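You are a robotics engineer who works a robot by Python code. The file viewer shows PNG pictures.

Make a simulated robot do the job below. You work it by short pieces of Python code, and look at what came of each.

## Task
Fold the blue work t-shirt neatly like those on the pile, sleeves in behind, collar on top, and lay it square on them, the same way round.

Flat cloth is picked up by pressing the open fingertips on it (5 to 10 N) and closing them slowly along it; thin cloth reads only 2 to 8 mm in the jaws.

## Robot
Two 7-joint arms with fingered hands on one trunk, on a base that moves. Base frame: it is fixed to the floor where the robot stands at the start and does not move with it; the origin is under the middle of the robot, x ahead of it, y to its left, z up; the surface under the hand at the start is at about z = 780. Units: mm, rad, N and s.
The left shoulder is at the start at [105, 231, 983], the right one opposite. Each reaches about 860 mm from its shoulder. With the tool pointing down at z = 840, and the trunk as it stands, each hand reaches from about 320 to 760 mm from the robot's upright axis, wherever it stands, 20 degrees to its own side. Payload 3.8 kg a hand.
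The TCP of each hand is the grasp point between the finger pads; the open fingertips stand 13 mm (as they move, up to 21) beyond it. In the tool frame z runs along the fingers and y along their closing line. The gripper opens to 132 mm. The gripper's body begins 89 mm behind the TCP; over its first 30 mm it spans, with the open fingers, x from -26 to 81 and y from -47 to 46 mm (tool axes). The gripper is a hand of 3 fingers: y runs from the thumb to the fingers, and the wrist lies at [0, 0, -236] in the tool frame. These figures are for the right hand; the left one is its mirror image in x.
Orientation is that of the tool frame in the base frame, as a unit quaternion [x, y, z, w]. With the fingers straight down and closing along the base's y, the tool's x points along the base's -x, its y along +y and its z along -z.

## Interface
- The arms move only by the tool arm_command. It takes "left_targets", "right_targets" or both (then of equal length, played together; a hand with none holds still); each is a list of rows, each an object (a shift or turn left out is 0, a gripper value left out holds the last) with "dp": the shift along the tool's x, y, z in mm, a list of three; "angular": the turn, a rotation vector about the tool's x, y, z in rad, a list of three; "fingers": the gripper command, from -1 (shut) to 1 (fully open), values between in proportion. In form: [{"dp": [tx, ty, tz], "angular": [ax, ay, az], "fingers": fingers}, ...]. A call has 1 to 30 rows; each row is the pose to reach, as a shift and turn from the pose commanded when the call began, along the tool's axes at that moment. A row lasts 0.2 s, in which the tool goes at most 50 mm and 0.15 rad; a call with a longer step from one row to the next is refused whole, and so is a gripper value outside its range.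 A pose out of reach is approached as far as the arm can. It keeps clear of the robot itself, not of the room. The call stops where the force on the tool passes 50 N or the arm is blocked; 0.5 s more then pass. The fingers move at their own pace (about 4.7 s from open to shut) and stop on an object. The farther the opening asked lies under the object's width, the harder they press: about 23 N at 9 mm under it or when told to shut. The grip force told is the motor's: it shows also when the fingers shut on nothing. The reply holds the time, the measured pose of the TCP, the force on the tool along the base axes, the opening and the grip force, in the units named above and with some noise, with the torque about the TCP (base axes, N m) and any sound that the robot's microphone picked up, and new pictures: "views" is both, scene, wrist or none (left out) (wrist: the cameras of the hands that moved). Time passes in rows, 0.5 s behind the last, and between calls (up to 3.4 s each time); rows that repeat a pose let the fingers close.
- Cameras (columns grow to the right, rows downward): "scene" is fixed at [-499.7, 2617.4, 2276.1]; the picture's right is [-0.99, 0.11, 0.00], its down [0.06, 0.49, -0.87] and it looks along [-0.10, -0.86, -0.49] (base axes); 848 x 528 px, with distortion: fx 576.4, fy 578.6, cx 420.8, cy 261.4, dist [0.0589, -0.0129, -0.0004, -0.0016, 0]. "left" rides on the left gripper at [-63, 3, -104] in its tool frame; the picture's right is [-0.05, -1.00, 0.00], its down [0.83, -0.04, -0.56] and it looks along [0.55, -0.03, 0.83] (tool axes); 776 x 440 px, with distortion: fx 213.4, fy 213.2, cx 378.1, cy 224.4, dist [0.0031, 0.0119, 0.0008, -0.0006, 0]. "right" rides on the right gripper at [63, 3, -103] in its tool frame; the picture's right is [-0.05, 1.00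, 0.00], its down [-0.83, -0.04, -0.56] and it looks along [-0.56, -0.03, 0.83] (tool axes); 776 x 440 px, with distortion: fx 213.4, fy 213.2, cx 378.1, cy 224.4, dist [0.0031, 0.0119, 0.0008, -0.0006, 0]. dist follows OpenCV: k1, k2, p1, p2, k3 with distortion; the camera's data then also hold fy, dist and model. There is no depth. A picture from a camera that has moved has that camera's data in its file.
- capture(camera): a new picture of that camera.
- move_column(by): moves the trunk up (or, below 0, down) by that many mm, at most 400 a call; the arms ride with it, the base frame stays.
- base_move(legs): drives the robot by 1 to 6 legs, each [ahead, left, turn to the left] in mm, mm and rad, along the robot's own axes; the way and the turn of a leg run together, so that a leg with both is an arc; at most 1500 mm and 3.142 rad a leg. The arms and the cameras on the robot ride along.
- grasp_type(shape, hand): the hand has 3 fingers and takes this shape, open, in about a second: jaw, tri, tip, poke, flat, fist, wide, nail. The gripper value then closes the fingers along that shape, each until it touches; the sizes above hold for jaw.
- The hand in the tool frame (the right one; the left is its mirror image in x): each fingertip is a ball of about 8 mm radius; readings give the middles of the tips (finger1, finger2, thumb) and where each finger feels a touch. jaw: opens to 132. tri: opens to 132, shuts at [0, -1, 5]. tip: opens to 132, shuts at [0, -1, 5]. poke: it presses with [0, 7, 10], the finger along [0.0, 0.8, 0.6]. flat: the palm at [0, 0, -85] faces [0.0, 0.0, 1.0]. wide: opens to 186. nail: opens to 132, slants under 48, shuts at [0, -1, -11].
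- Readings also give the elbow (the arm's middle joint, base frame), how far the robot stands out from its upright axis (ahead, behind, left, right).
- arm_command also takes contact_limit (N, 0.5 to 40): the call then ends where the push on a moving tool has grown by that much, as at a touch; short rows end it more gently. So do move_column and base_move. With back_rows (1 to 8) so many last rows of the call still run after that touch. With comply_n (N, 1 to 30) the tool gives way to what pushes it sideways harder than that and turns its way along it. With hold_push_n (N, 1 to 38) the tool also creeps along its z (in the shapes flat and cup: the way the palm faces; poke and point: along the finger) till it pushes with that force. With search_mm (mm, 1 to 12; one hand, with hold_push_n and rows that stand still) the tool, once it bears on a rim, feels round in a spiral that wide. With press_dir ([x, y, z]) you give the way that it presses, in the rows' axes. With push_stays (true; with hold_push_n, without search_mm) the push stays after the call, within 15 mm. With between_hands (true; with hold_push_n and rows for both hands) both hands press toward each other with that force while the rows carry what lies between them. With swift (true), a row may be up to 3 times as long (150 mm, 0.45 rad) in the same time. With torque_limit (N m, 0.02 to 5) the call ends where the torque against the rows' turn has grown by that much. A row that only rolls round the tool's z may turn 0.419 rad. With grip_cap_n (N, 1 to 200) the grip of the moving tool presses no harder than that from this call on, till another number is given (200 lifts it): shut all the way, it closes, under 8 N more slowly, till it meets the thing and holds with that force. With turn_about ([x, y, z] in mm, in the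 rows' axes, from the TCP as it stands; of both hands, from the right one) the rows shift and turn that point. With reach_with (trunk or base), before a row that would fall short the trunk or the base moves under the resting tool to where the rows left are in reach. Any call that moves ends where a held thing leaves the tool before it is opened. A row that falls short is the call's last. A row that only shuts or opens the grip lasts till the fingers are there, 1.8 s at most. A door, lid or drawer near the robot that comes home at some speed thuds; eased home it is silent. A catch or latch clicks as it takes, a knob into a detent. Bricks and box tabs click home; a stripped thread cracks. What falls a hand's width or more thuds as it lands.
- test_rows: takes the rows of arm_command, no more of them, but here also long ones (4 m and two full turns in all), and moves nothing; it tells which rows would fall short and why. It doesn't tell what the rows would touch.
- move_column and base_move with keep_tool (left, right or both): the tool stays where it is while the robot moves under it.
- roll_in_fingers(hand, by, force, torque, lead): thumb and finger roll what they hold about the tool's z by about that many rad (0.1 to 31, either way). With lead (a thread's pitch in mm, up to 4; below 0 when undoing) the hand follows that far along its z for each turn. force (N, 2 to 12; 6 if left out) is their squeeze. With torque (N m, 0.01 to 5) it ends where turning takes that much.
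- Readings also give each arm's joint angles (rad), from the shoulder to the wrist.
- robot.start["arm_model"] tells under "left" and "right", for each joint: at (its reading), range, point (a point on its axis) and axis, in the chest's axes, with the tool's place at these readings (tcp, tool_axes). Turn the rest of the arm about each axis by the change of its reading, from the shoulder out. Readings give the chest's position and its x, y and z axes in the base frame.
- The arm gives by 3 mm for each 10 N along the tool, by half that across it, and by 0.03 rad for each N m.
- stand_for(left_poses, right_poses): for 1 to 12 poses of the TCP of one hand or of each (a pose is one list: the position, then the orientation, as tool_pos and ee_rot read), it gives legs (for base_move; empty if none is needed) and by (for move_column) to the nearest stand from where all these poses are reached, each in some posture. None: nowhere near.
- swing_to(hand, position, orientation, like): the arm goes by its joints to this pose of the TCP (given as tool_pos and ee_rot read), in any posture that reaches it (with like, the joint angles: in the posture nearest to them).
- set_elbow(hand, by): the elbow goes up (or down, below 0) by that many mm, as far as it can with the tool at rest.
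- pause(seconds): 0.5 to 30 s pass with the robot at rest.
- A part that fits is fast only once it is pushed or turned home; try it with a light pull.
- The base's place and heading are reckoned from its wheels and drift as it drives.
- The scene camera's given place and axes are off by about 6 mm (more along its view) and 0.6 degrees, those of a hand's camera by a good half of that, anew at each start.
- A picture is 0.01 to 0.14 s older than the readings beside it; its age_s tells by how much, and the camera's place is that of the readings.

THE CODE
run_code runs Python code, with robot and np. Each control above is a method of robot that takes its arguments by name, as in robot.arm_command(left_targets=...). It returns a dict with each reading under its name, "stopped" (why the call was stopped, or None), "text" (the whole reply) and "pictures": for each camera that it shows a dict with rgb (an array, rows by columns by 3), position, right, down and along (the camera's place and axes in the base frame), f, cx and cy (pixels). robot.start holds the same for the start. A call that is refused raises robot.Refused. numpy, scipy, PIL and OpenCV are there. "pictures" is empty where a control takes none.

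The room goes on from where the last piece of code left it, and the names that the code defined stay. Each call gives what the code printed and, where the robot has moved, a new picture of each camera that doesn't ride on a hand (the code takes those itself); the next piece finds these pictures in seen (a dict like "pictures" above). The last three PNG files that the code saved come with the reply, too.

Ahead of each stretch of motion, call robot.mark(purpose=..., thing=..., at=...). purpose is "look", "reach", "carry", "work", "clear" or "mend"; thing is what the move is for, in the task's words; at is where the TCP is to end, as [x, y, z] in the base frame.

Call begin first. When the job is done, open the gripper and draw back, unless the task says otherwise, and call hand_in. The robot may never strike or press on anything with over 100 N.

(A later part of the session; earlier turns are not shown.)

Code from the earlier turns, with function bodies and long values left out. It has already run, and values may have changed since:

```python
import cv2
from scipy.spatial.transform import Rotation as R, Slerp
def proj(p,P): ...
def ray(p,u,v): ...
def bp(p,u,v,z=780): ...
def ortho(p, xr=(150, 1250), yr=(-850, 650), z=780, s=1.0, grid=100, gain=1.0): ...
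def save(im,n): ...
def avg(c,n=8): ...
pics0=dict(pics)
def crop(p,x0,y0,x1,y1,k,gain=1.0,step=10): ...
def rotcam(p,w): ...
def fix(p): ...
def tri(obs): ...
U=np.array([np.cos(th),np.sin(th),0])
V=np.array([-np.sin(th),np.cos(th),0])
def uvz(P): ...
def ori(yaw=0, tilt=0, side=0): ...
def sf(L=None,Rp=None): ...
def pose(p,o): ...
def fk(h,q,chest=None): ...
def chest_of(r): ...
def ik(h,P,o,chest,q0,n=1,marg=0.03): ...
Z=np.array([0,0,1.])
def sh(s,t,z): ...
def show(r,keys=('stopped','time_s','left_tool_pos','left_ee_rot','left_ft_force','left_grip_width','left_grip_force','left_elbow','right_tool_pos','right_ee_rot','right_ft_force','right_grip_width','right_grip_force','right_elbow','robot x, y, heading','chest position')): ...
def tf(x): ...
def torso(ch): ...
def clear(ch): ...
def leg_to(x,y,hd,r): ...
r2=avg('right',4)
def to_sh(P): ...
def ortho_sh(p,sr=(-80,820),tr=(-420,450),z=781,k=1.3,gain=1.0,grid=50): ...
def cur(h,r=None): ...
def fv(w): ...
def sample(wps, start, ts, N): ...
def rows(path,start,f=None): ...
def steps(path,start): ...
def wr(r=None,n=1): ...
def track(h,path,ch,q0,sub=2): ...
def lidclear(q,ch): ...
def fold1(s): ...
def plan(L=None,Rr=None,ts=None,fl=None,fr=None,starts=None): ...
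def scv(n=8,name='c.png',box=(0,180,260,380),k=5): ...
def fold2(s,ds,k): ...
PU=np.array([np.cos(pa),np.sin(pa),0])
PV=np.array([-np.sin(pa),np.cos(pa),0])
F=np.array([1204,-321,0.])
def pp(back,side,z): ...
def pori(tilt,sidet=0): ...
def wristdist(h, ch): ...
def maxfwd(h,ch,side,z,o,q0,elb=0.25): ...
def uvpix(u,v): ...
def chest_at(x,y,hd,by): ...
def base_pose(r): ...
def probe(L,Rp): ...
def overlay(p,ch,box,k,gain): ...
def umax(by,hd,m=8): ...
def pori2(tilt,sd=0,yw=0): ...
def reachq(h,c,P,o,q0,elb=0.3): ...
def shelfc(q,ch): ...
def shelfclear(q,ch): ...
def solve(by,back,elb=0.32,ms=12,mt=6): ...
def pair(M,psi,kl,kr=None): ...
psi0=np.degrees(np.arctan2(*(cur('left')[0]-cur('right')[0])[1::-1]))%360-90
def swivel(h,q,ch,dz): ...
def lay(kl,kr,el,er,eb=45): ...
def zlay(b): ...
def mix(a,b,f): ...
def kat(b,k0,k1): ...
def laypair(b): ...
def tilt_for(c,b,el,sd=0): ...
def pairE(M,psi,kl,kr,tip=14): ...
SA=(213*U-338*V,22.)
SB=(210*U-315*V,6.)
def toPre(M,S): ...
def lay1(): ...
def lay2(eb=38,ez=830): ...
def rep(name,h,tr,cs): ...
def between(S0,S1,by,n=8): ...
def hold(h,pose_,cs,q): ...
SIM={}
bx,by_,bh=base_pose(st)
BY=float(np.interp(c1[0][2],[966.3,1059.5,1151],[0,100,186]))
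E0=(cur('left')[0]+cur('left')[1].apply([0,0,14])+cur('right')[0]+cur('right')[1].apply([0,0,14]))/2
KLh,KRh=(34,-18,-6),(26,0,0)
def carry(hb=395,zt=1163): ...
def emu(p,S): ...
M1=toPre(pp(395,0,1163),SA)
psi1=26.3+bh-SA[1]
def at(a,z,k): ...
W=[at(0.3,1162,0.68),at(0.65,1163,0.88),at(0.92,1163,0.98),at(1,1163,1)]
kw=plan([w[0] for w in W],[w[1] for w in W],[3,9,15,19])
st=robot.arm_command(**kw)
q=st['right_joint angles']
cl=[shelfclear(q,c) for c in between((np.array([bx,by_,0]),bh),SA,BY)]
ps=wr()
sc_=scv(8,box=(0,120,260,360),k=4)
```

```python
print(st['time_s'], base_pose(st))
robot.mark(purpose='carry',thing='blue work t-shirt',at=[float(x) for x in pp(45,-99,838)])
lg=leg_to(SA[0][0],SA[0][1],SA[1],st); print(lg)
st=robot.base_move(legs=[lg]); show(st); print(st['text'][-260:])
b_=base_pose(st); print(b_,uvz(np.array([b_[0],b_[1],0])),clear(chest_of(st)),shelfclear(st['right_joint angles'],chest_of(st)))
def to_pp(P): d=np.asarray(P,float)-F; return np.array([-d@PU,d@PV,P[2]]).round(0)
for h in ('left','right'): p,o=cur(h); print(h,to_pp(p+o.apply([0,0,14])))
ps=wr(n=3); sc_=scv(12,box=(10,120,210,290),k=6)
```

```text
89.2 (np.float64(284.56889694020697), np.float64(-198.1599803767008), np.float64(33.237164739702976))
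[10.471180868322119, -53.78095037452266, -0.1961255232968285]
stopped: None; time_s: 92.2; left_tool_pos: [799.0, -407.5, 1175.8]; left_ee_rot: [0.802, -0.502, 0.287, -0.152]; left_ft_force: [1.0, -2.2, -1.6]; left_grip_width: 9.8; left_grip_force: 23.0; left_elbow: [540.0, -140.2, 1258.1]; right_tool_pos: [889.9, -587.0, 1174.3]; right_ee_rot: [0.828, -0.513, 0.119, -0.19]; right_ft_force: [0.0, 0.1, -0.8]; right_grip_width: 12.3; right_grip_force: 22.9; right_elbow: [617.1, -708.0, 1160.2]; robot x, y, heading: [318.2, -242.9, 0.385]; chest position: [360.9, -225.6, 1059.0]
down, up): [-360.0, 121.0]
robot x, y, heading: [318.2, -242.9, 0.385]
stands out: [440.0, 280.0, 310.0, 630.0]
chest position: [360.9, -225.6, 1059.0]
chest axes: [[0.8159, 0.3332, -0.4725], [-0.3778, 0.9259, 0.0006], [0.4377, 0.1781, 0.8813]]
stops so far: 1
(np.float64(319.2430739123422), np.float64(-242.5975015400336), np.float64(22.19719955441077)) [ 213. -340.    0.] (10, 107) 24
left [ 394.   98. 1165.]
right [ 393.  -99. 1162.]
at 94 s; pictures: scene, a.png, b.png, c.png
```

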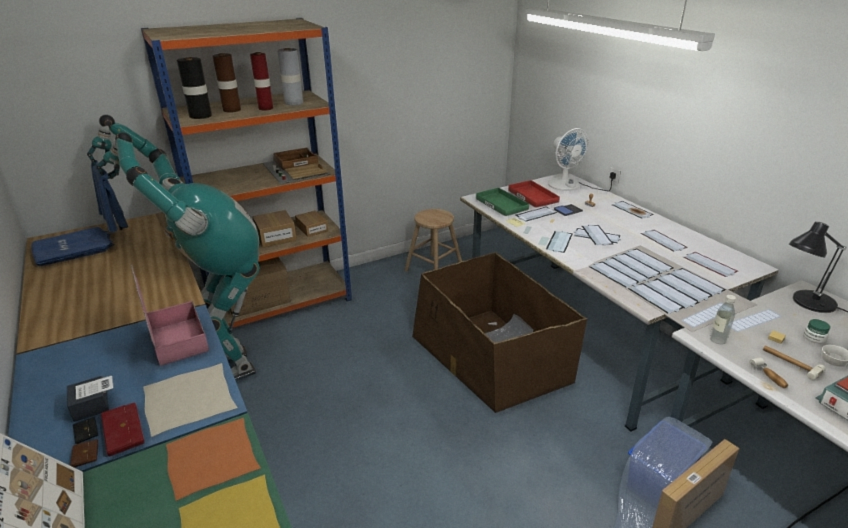

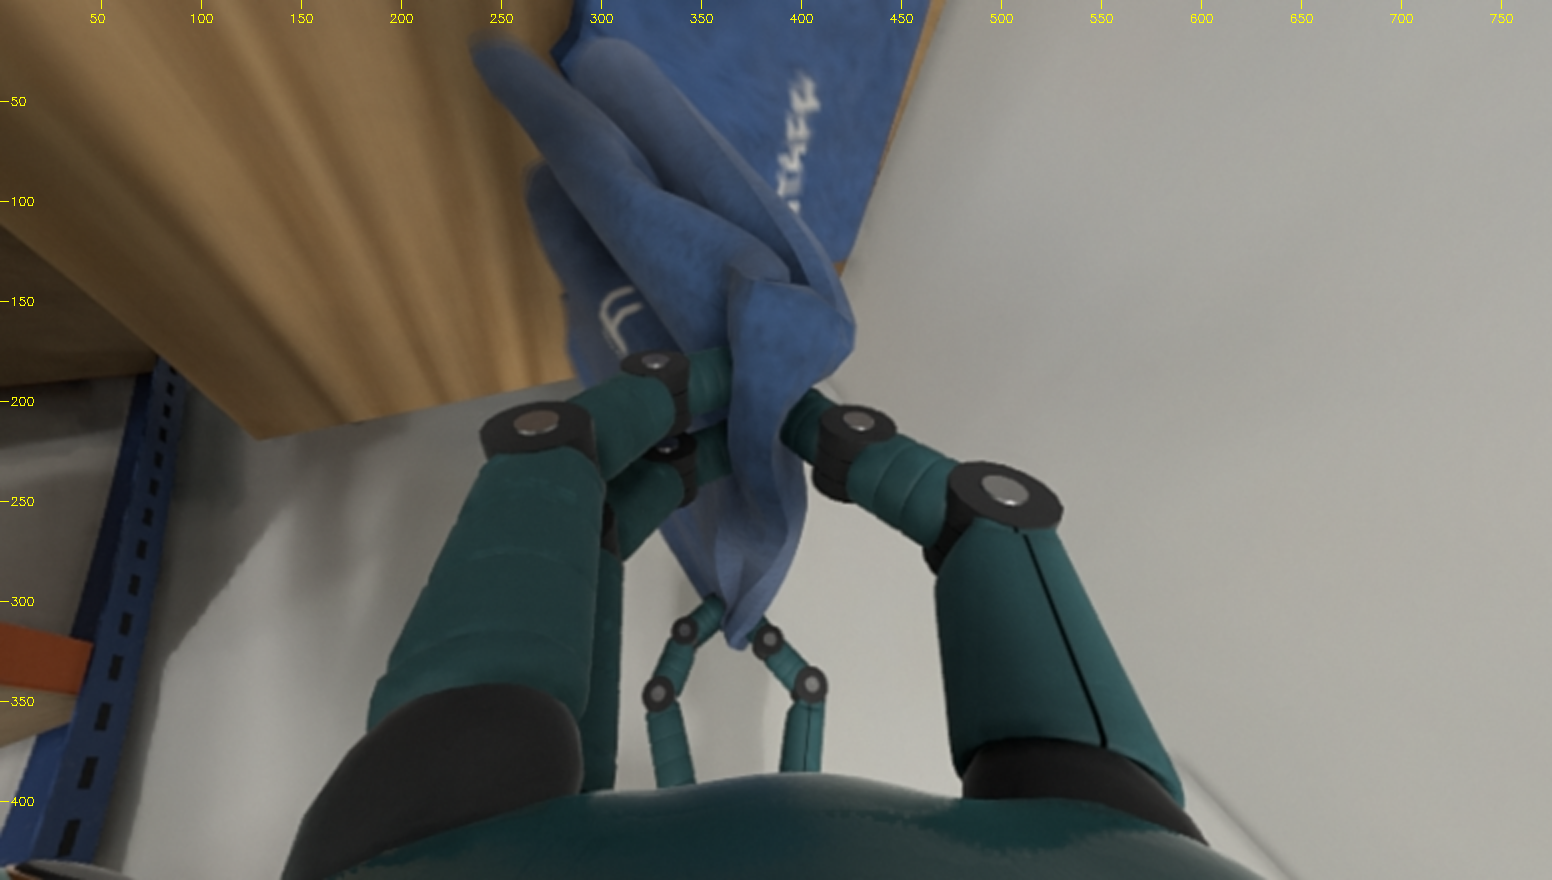

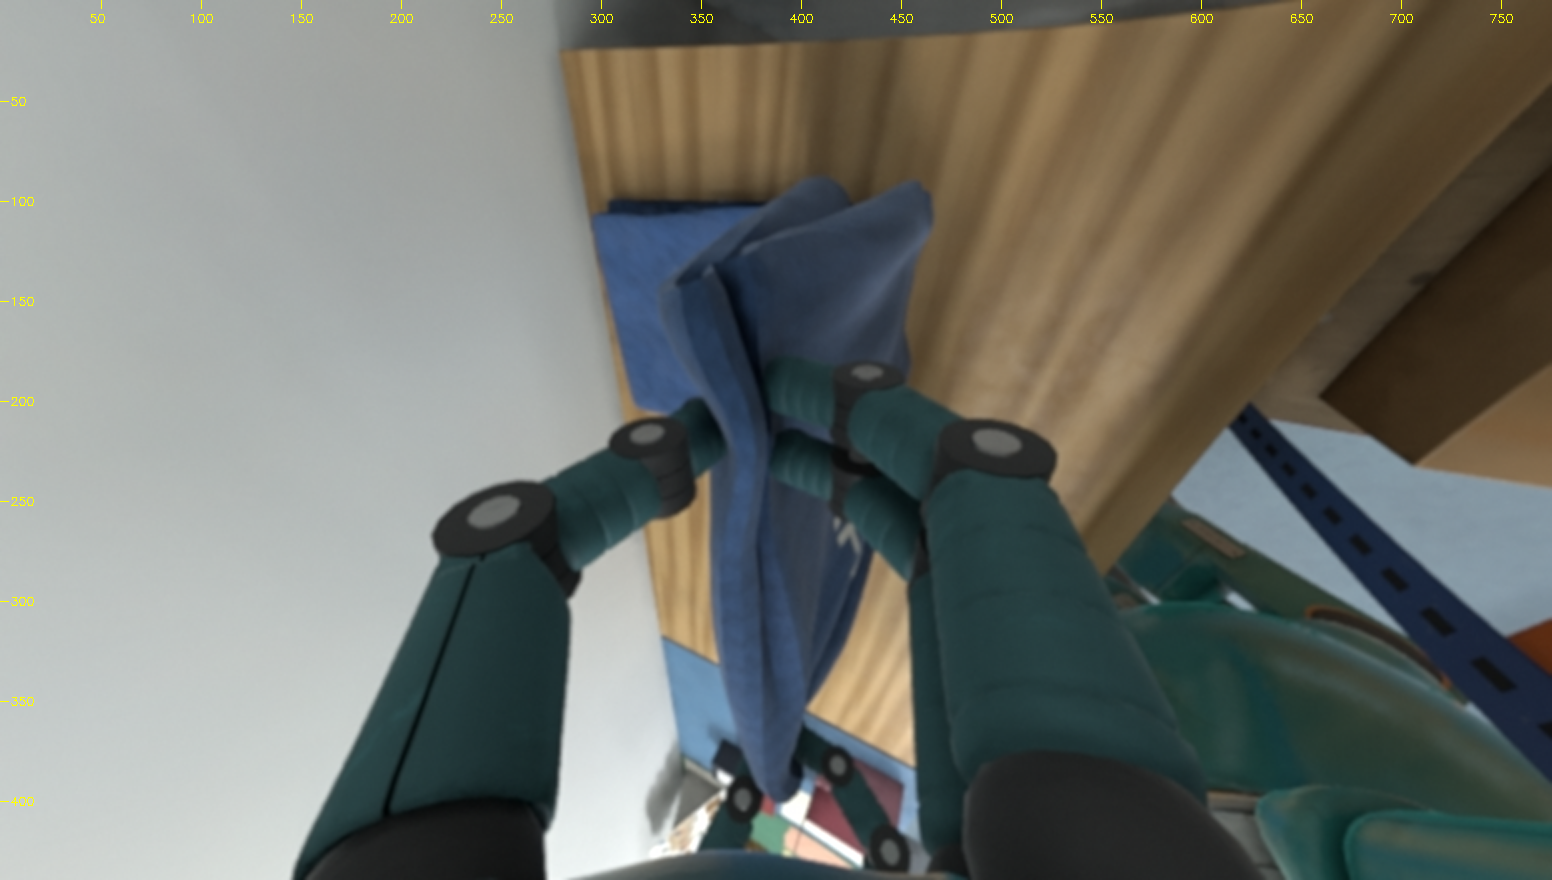

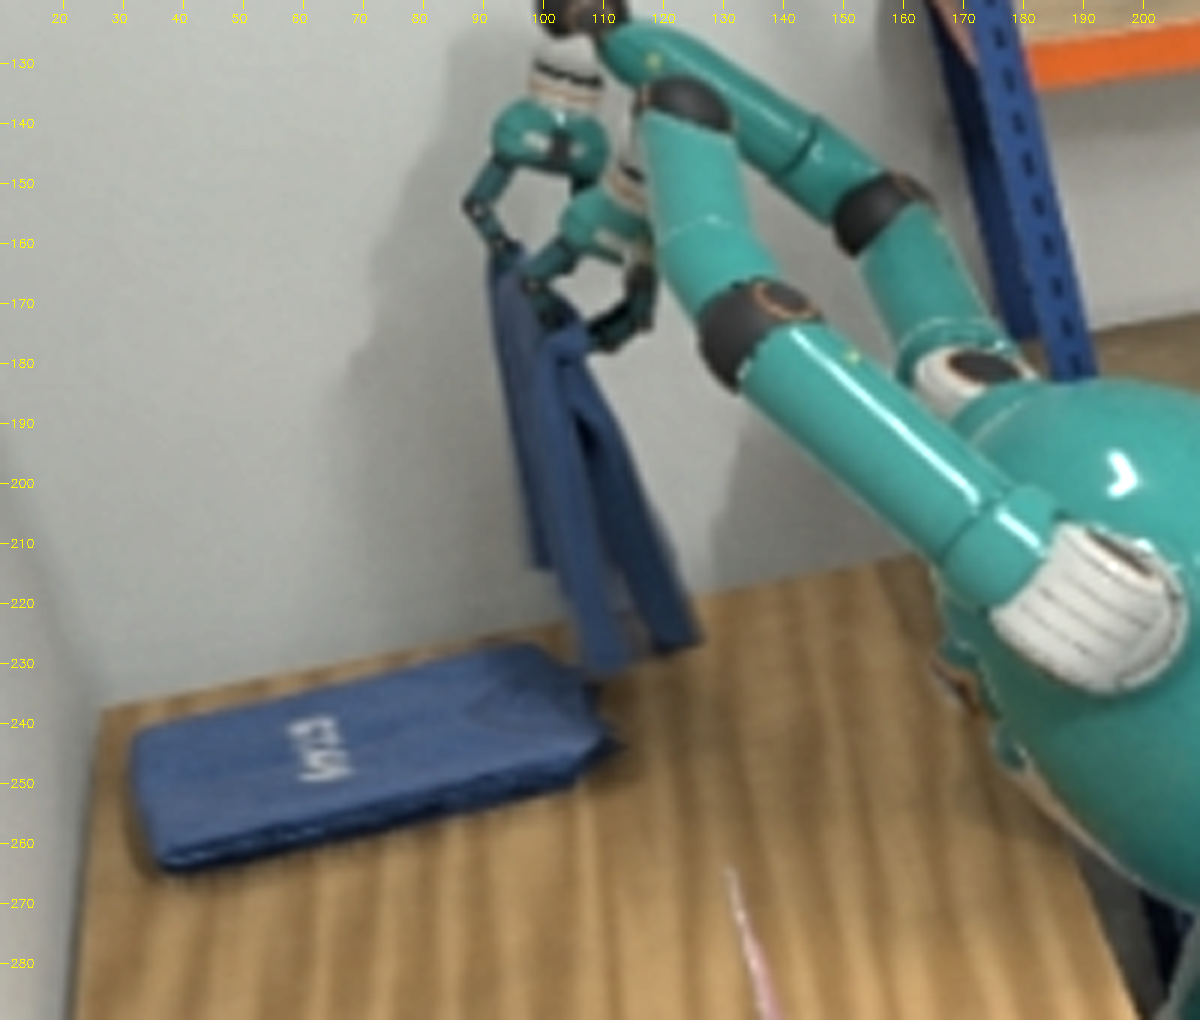

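```python
ps=[avg(c,1) for c in('left','right')]; sc_=fix(avg('scene',4))
print('pile FR',to_pp(bp(ps[1],296,106,808)),'FL',to_pp(bp(ps[1],317,202,808)),'right edge',to_pp(bp(ps[1],375,104,808)),'FR by left',to_pp(bp(ps[0],423,130,808)), 'far edge by left',to_pp(bp(ps[0],466,0,808)),'NL by left',to_pp(bp(ps[0],286,8,808)))
print('text centre', to_pp(tri([(sc_,62.5,244.5),(pics0['right'],298,363)])[0]))
for n,P in dict(FL=(1143,-197),FR=(1265,-445),NL=(848,-328),NR=(975,-588),neckL=(843,-403),neckR=(910,-535)).items(): print(n,to_pp([*P,808]))
def ortho_pp(p,br=(-60,480),sr=(-260,260),z=808,k=1.8,gain=1.0,grid=50):
    bs_=np.arange(br[0],br[1],1/k); ss=np.arange(sr[1],sr[0],-1/k)
    Bk,S=np.meshgrid(bs_,ss,indexing='ij'); P=F-Bk[...,None]*PU+S[...,None]*PV+z*Z
    uv=np.nan_to_num(proj(p,P),nan=-100)
    im=cv2.remap(np.ascontiguousarray(p['rgb']),uv[...,0].astype('f4'),uv[...,1].astype('f4'),cv2.INTER_CUBIC)
    im=np.clip(im*gain,0,255).astype('u1'); ov=im.copy()
    for b in range(int(np.ceil(br[0]/grid)*grid),br[1],grid):
        r=int((b-br[0])*k); cv2.line(ov,(0,r),(im.shape[1],r),(255,255,0),1)
        for I in (im,ov): cv2.putText(I,str(b),(2,r-3),0,0.45,(255,255,0),1)
    for s in range(int(np.ceil(sr[0]/grid)*grid),sr[1],grid):
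        c=int((sr[1]-s)*k); cv2.line(ov,(c,0),(c,im.shape[0]),(255,255,0),1)
        for I in (im,ov): cv2.putText(I,str(s),(c+2,14),0,0.45,(255,255,0),1)
    im=cv2.addWeighted(im,0.78,ov,0.22,0)
    pts=[to_pp([*P,808]) for P in [(1143,-197),(1265,-445),(975,-588),(910,-535),(843,-403),(848,-328)]]
    cv2.polylines(im,[np.array([[(sr[1]-q[1])*k,(q[0]-br[0])*k] for q in pts]).astype(int)],True,(255,60,60),1)
    return im
save(np.hstack([ortho_pp(ps[0],k=1.5),ortho_pp(ps[1],k=1.5)]),'a.png')
save(np.hstack([crop(ps[0],200,0,480,220,3,1.3,20),crop(ps[1],270,40,550,260,3,1.3,20)]),'b.png'); save(crop(sc_,70,150,150,260,8,2.0),'c.png')
```

```text
pile FR [  -7. -123.  808.] FL [-13. 149. 808.] right edge [ 215. -124.  808.] FR by left [ -14. -112.  808.] far edge by left [-19. 151. 808.] NL by left [333. 123. 808.]
text centre [128.  -2. 808.]
FL [ -0. 138. 808.]
FR [   0. -138.  808.]
NL [322. 151. 808.]
NR [ 324. -138.  808.]
neckL [360.  86. 808.]
neckR [358. -62. 808.]
at 97 s; pictures: a.png, b.png, c.png
```

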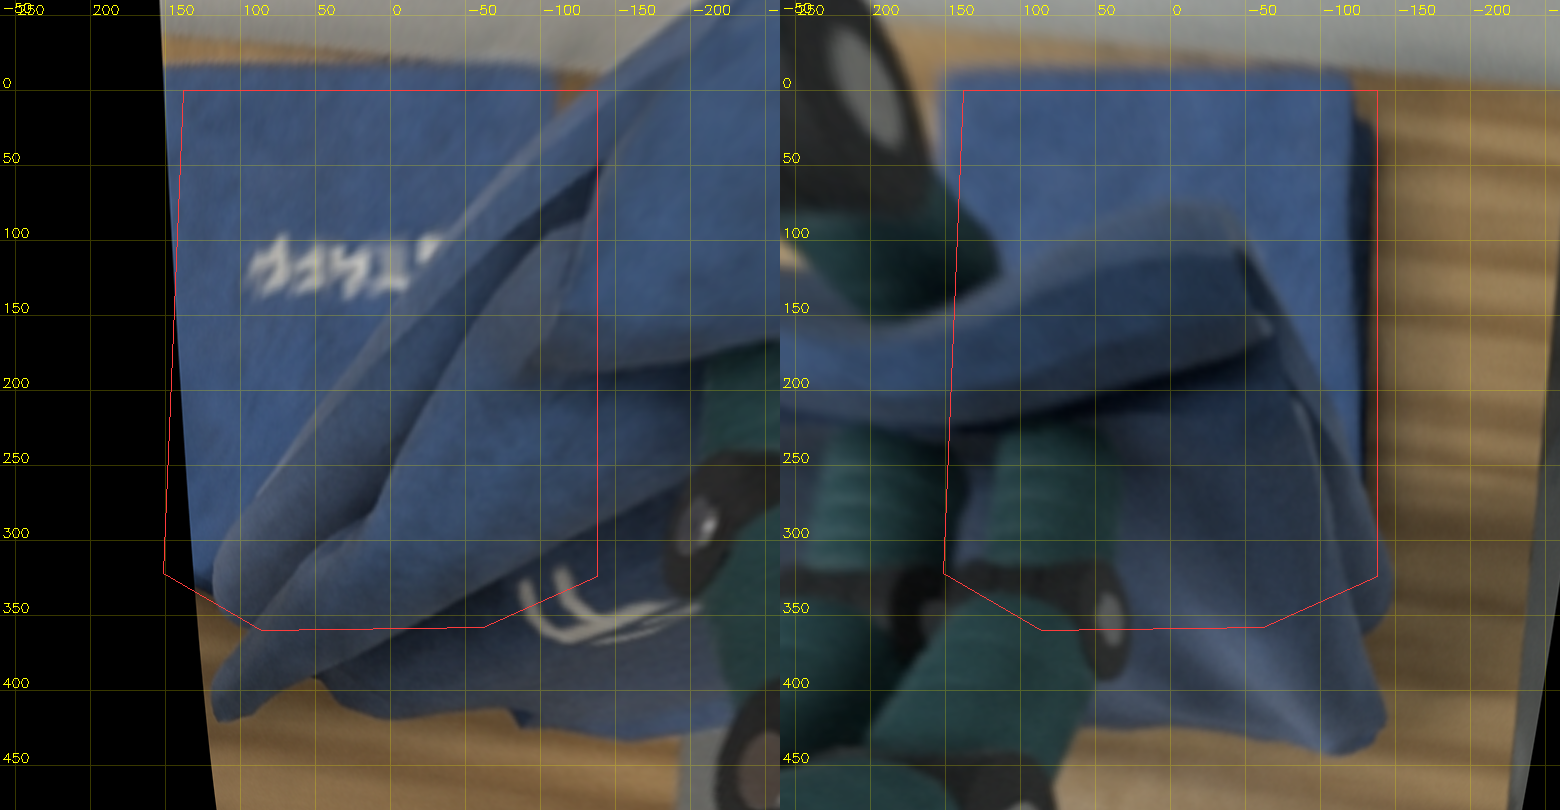

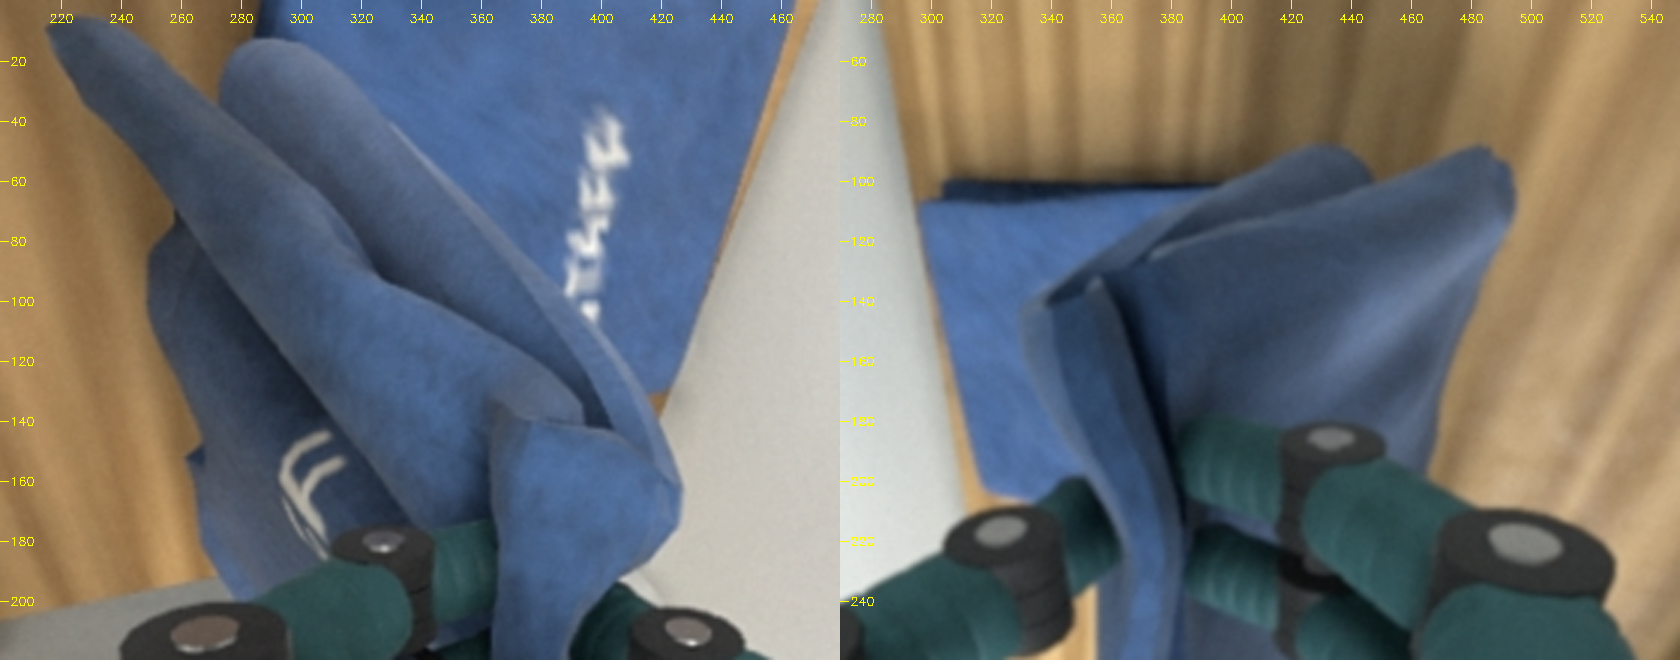

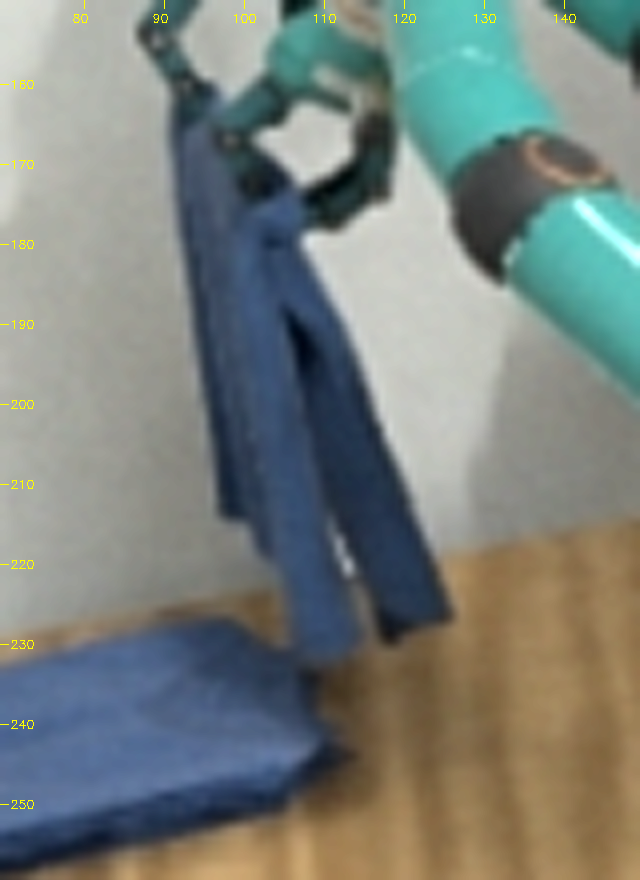

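```python
def tpp(obs):
    X,e=tri(obs); return to_pp(X),[x.tolist() for x in e]
print('FR now L+R   ',tpp([(ps[0],423,130),(ps[1],296,106.5)]))
print('FR now+scene ',tpp([(ps[0],423,130),(ps[1],296,106.5),(sc_,31.5,241.5)]))
print('FR now+start ',tpp([(ps[0],423,130),(ps[1],296,106.5),(pics0['right'],291,391)]))
print('FL now+r2    ',tpp([(ps[1],317,202),(r2,341,271)]))
print('FL now+r2+r0 ',tpp([(ps[1],317,202),(r2,341,271),(pics0['right'],369,369)]))
print('FL r2+r0     ',tpp([(r2,341,271),(pics0['right'],369,369)]))
print('table BR now R',uvz(bp(ps[1],280,24.5,780)),' FR now L',uvz(bp(ps[0],129,219,780)),' BL now R',uvz(bp(ps[1],331,318,780)),' BL r2',uvz(bp(r2,682,221,780)))
print('front edge now R',uvz(bp(ps[1],615,213,780)),uvz(bp(ps[1],545,277,780)),'L',uvz(bp(ps[0],0,112,780)))
print('back edge now R',uvz(bp(ps[1],305,160,780)),' r2',uvz(bp(r2,400,271,780)),uvz(bp(r2,490,254,780)))
print('right edge now R',uvz(bp(ps[1],450,19,780)),uvz(bp(ps[1],600,4,780)),' r2',uvz(bp(r2,0,123,780)),uvz(bp(r2,170,262,780)))
print('hem L',tpp([(ps[0],289,14),(sc_,110,232)]),'collar L',tpp([(ps[0],215,9),(sc_,126,226.5)]),'hem R',tpp([(ps[1],430,88),(sc_,98,214)]))
for z in (808,815,822): save(np.hstack([ortho_pp(ps[0],z=z,k=1.0),ortho_pp(ps[1],z=z,k=1.0),ortho_pp(r2,z=z,k=1.0)]),f'z{z}.png')
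```

```text
FR now L+R    (array([ -23., -120.,  796.]), [[-1.0, -0.1], [-1.1, 0.2]])
FR now+scene  (array([  -5., -116.,  812.]), [[-1.8, 2.4], [-0.0, 2.7], [-0.7, 0.4]])
FR now+start  (array([   5., -118.,  817.]), [[-3.5, 4.5], [1.3, 1.9], [4.1, 1.1]])
FL now+r2     (array([  2., 143., 814.]), [[2.0, -0.2], [0.4, 2.5]])
FL now+r2+r0  (array([  1., 143., 811.]), [[2.4, -0.7], [0.8, 1.9], [0.1, 1.2]])
FL r2+r0      (array([  6., 145., 810.]), [[0.5, 0.1], [-0.4, 0.0]])
table BR now R [1063. -998.  780.]  FR now L [ 352. -989.  780.]  BL now R [1061.  186.  780.]  BL r2 [1045.  166.  780.]
front edge now R [ 336. -733.  780.] [ 361. -543.  780.] L [ 346. -795.  780.]
back edge now R [1059. -696.  780.]  r2 [1058. -447.  780.] [1052. -219.  780.]
right edge now R [ 691. -999.  780.] [  503. -1002.   780.]  r2 [  567. -1007.   780.] [  886. -1004.   780.]
hem L (array([351., 129., 875.]), [[-1.6, -0.6], [-0.4, -0.1]]) collar L (array([430., 130., 886.]), [[-4.1, -1.0], [-0.7, 0.0]]) hem R (array([ 340., -151.,  874.]), [[-4.0, -0.4], [1.3, 0.0]])
at 97 s; pictures: z808.png, z815.png, z822.png
```

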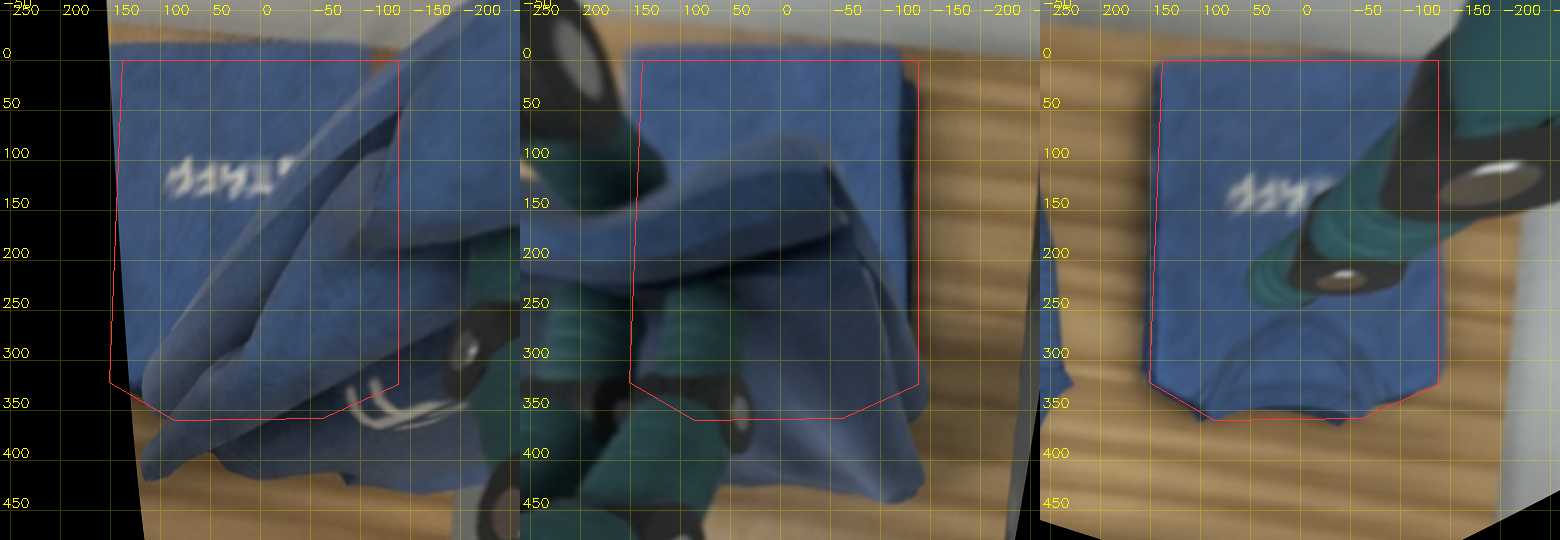

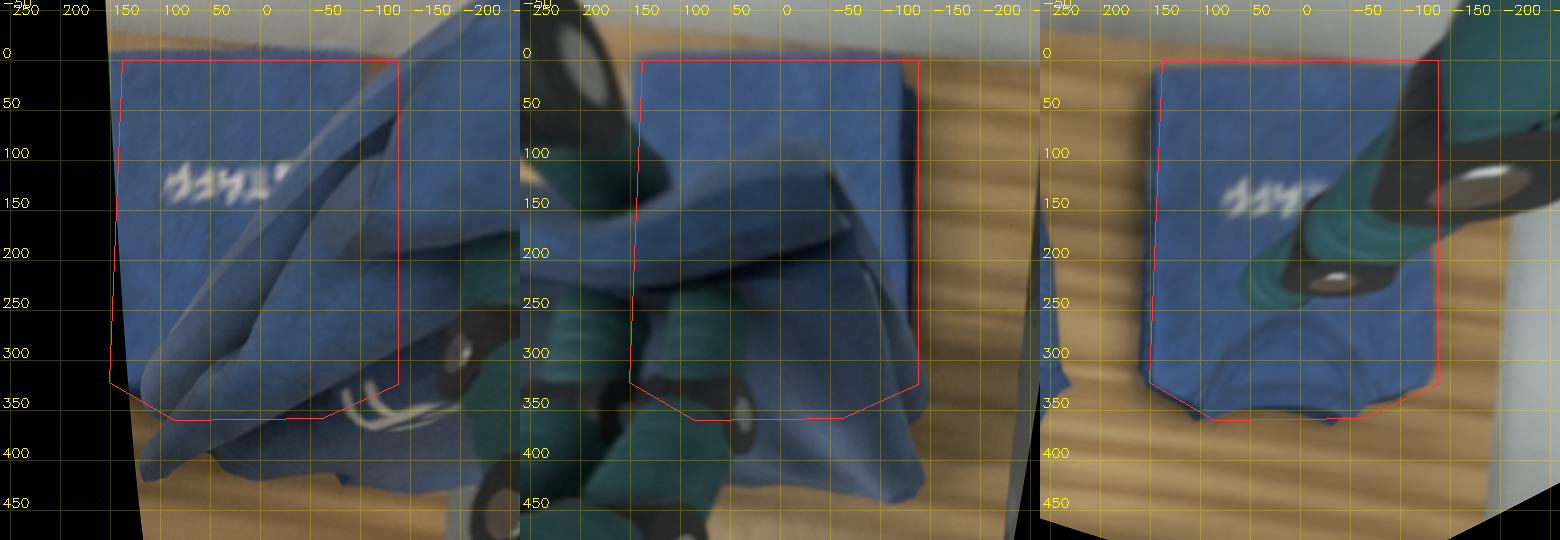

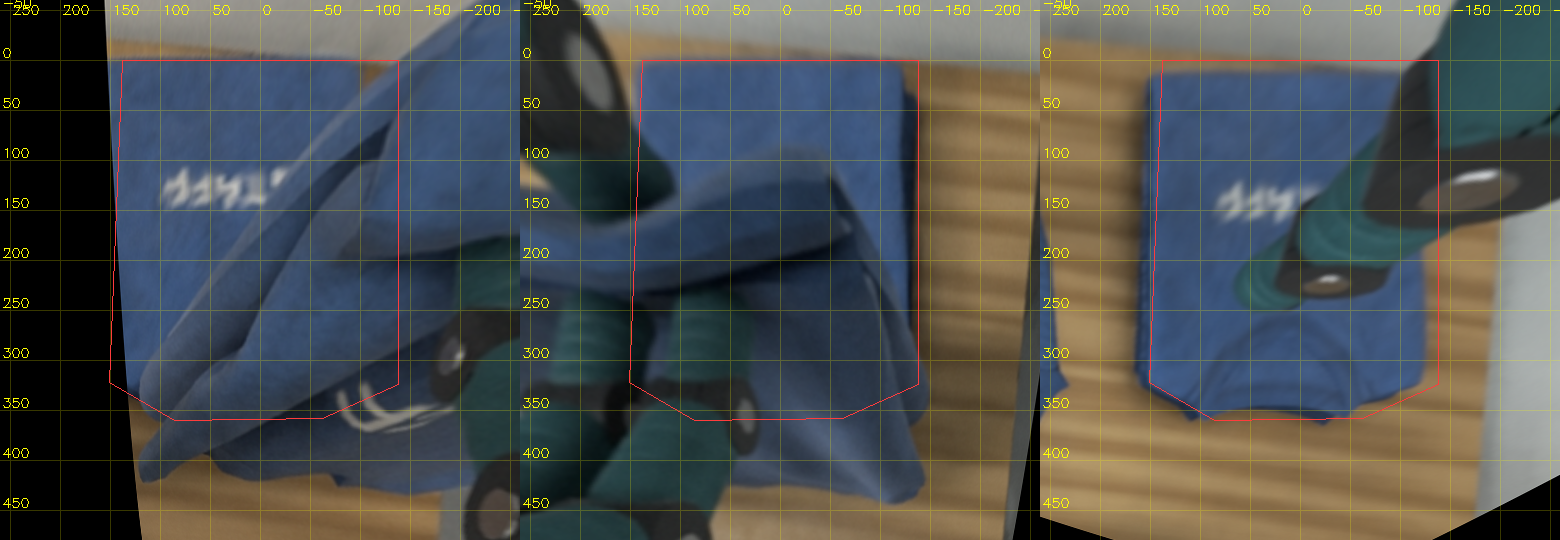

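```python
def lay1():
    W=[pairE(pp(401,12,1116),26.3,KLh,(25,0,0)),pairE(pp(376,17,1093),26.3,KLh,(23,0,0)),pairE(pp(322,18,1074),26.3,KLh,(19,0,0)),pairE(pp(265,17,1034),26.3,(35,-19,-7),(16,0,0)),pairE(pp(205,15,977),26.3,(36,-20,-8),(13,-2,-2))]
    return [w[0] for w in W],[w[1] for w in W],[4,7,11,16,21]
def lay2(eb=33,ez=836,kl=(44,-23,-13),kr=(48,-9,-8)):
    W=[pairE(pp(150,14,923),26.3,(37,-20,-9),(21,-4,-4)),pairE(pp(90,13,869),26.3,(40,-21,-11),(33,-6,-6)),pairE(pp(eb,13,ez),26.3,kl,kr)]
    return [w[0] for w in W],[w[1] for w in W],[4,9,15]
CA=chest_of(st); b_=base_pose(st); SAn=(np.array([b_[0],b_[1],0]),b_[2])
for SB in [(210*U-315*V,6.),(211*U-318*V,7.5)]:
  CB=chest_at(*SB[0][:2],SB[1],BY); print(uvz(SB[0]),SB[1],clear(CB))
  for i,h in enumerate(('left','right')):
    W=lay1(); p1=sample(W[i],cur(h),W[2],21); tr=track(h,p1,CA,st[h+'_joint angles']); rep('lay1',h,tr,CA); q=tr[-1][0]
    cs=between(SAn,SB,BY); tr=hold(h,p1[-1],cs,q); rep('turn',h,tr,cs); q=tr[-1][0]
    W=lay2(); p2=sample(W[i],p1[-1],W[2],15); tr=track(h,p2,CB,q); rep('lay2',h,tr,CB)
kw=plan(*lay1()); print(robot.test_rows(**kw)['text'])
```

```text
[ 210. -315.    0.] 6.0 (10, 144)
left  lay1   clr 376 err 0.0 elbow min 0.87 j6 max 1.58 q [ 2.42  0.04 -1.36  0.91 -1.86  1.18  1.54]
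left  turn   clr 372 err 0.0 elbow min 0.91 j6 max 1.28 q [ 2.35  0.38 -1.43  1.22 -1.92  1.28  1.77]
left  lay2   clr 370 err 0.0 elbow min 0.55 j6 max 1.24 q [ 2.05  0.2  -1.51  0.55 -2.02  0.73  1.37]
right lay1   clr 13 err 0.0 elbow min 1.25 j6 max 1.92 q [ 2.11  1.61 -1.41  1.25 -1.41  1.55  0.08]
right turn   clr 13 err 0.1 elbow min 0.72 j6 max 1.56 q [ 2.19  1.04 -1.4   0.72 -1.43  1.56 -0.15]
right lay2   clr 13 err 0.0 elbow min 0.63 j6 max 1.49 q [ 1.86  0.81 -1.41  0.63 -1.66  0.59  0.06]
[ 211. -318.    0.] 7.5 (10, 140)
left  lay1   clr 376 err 0.0 elbow min 0.87 j6 max 1.58 q [ 2.42  0.04 -1.36  0.91 -1.86  1.18  1.54]
left  turn   clr 373 err 0.0 elbow min 0.91 j6 max 1.27 q [ 2.36  0.35 -1.43  1.2  -1.92  1.27  1.75]
left  lay2   clr 372 err 0.1 elbow min 0.48 j6 max 1.23 q [ 2.05  0.15 -1.49  0.48 -1.99  0.72  1.31]
right lay1   clr 13 err 0.0 elbow min 1.25 j6 max 1.92 q [ 2.11  1.61 -1.41  1.25 -1.41  1.55  0.08]
right turn   clr 14 err 0.0 elbow min 0.81 j6 max 1.55 q [ 2.18  1.11 -1.4   0.81 -1.43  1.55 -0.11]
right lay2   clr 15 err 0.0 elbow min 0.74 j6 max 1.49 q [ 1.85  0.89 -1.43  0.74 -1.72  0.59  0.15]
left max step (np.float64(17.7), 0.007) clearance 376 ik err 0.0
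right max step (np.float64(17.8), 0.019) clearance 13 ik err 0.0
every row is in reach
left fingertips at the last pose, as now bent (base frame): [[952.0, -303.0, 976.0], [960.0, -324.0, 985.0], [968.0, -304.0, 993.0]]
right fingertips at the last pose, as now bent (base frame): [[1050.0, -502.0, 983.0], [1040.0, -481.0, 982.0], [1064.0, -483.0, 990.0]]
at 97 s; pictures: scene
```

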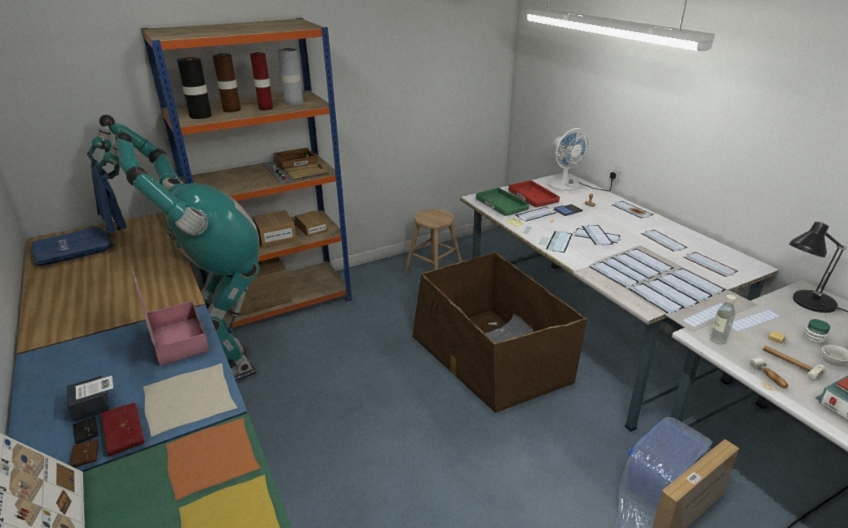

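```python
def lay1():
    W=[pairE(pp(400,12,1116),26.3,KLh,(22,0,0)),pairE(pp(376,17,1093),26.3,KLh,(19,0,0)),pairE(pp(322,18,1074),26.3,KLh,(17,0,0)),pairE(pp(265,17,1034),26.3,(35,-19,-7),(14,0,0)),pairE(pp(205,15,977),26.3,(36,-20,-8),(12,-2,-2))]
    return [w[0] for w in W],[w[1] for w in W],[4,7,11,16,21]
kw=plan(*lay1()); t=robot.test_rows(**kw)['text']; print(t[:80]); assert t.startswith('every row')
robot.mark(purpose='carry',thing='blue work t-shirt',at=[float(x) for x in pp(43,-86,845)])
st=robot.arm_command(**kw); show(st); print(st['text'][-200:])
ps=wr(n=2); sc_=scv(12,box=(10,140,170,290),k=7)
```

```text
left max step (np.float64(17.7), 0.007) clearance 376 ik err 0.0
right max step (np.float64(17.8), 0.019) clearance 17 ik err 0.2
every row is in reach
left fingertips at the last pose, as now bent (base frame)
stopped: None; time_s: 101.6; left_tool_pos: [960.5, -307.8, 989.0]; left_ee_rot: [0.791, -0.505, 0.312, -0.149]; left_ft_force: [1.2, -2.4, -1.1]; left_grip_width: 9.8; left_grip_force: 23.3; left_elbow: [624.0, -54.1, 1147.9]; right_tool_pos: [1054.3, -486.9, 989.6]; right_ee_rot: [0.836, -0.538, 0.072, -0.077]; right_ft_force: [-0.2, 0.3, -0.4]; right_grip_width: 12.0; right_grip_force: 23.4; right_elbow: [740.1, -616.1, 1152.1]; robot x, y, heading: [318.4, -243.1, 0.385]; chest position: [360.8, -225.3, 1059.3]
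-243.1, 0.385]
stands out: [640.0, 280.0, 320.0, 590.0]
chest position: [360.8, -225.3, 1059.3]
chest axes: [[0.8163, 0.3327, -0.4722], [-0.3775, 0.926, 0.0], [0.4373, 0.1783, 0.8815]]
stops so far: 1
at 103 s; pictures: scene, a.png, b.png, c.png
```

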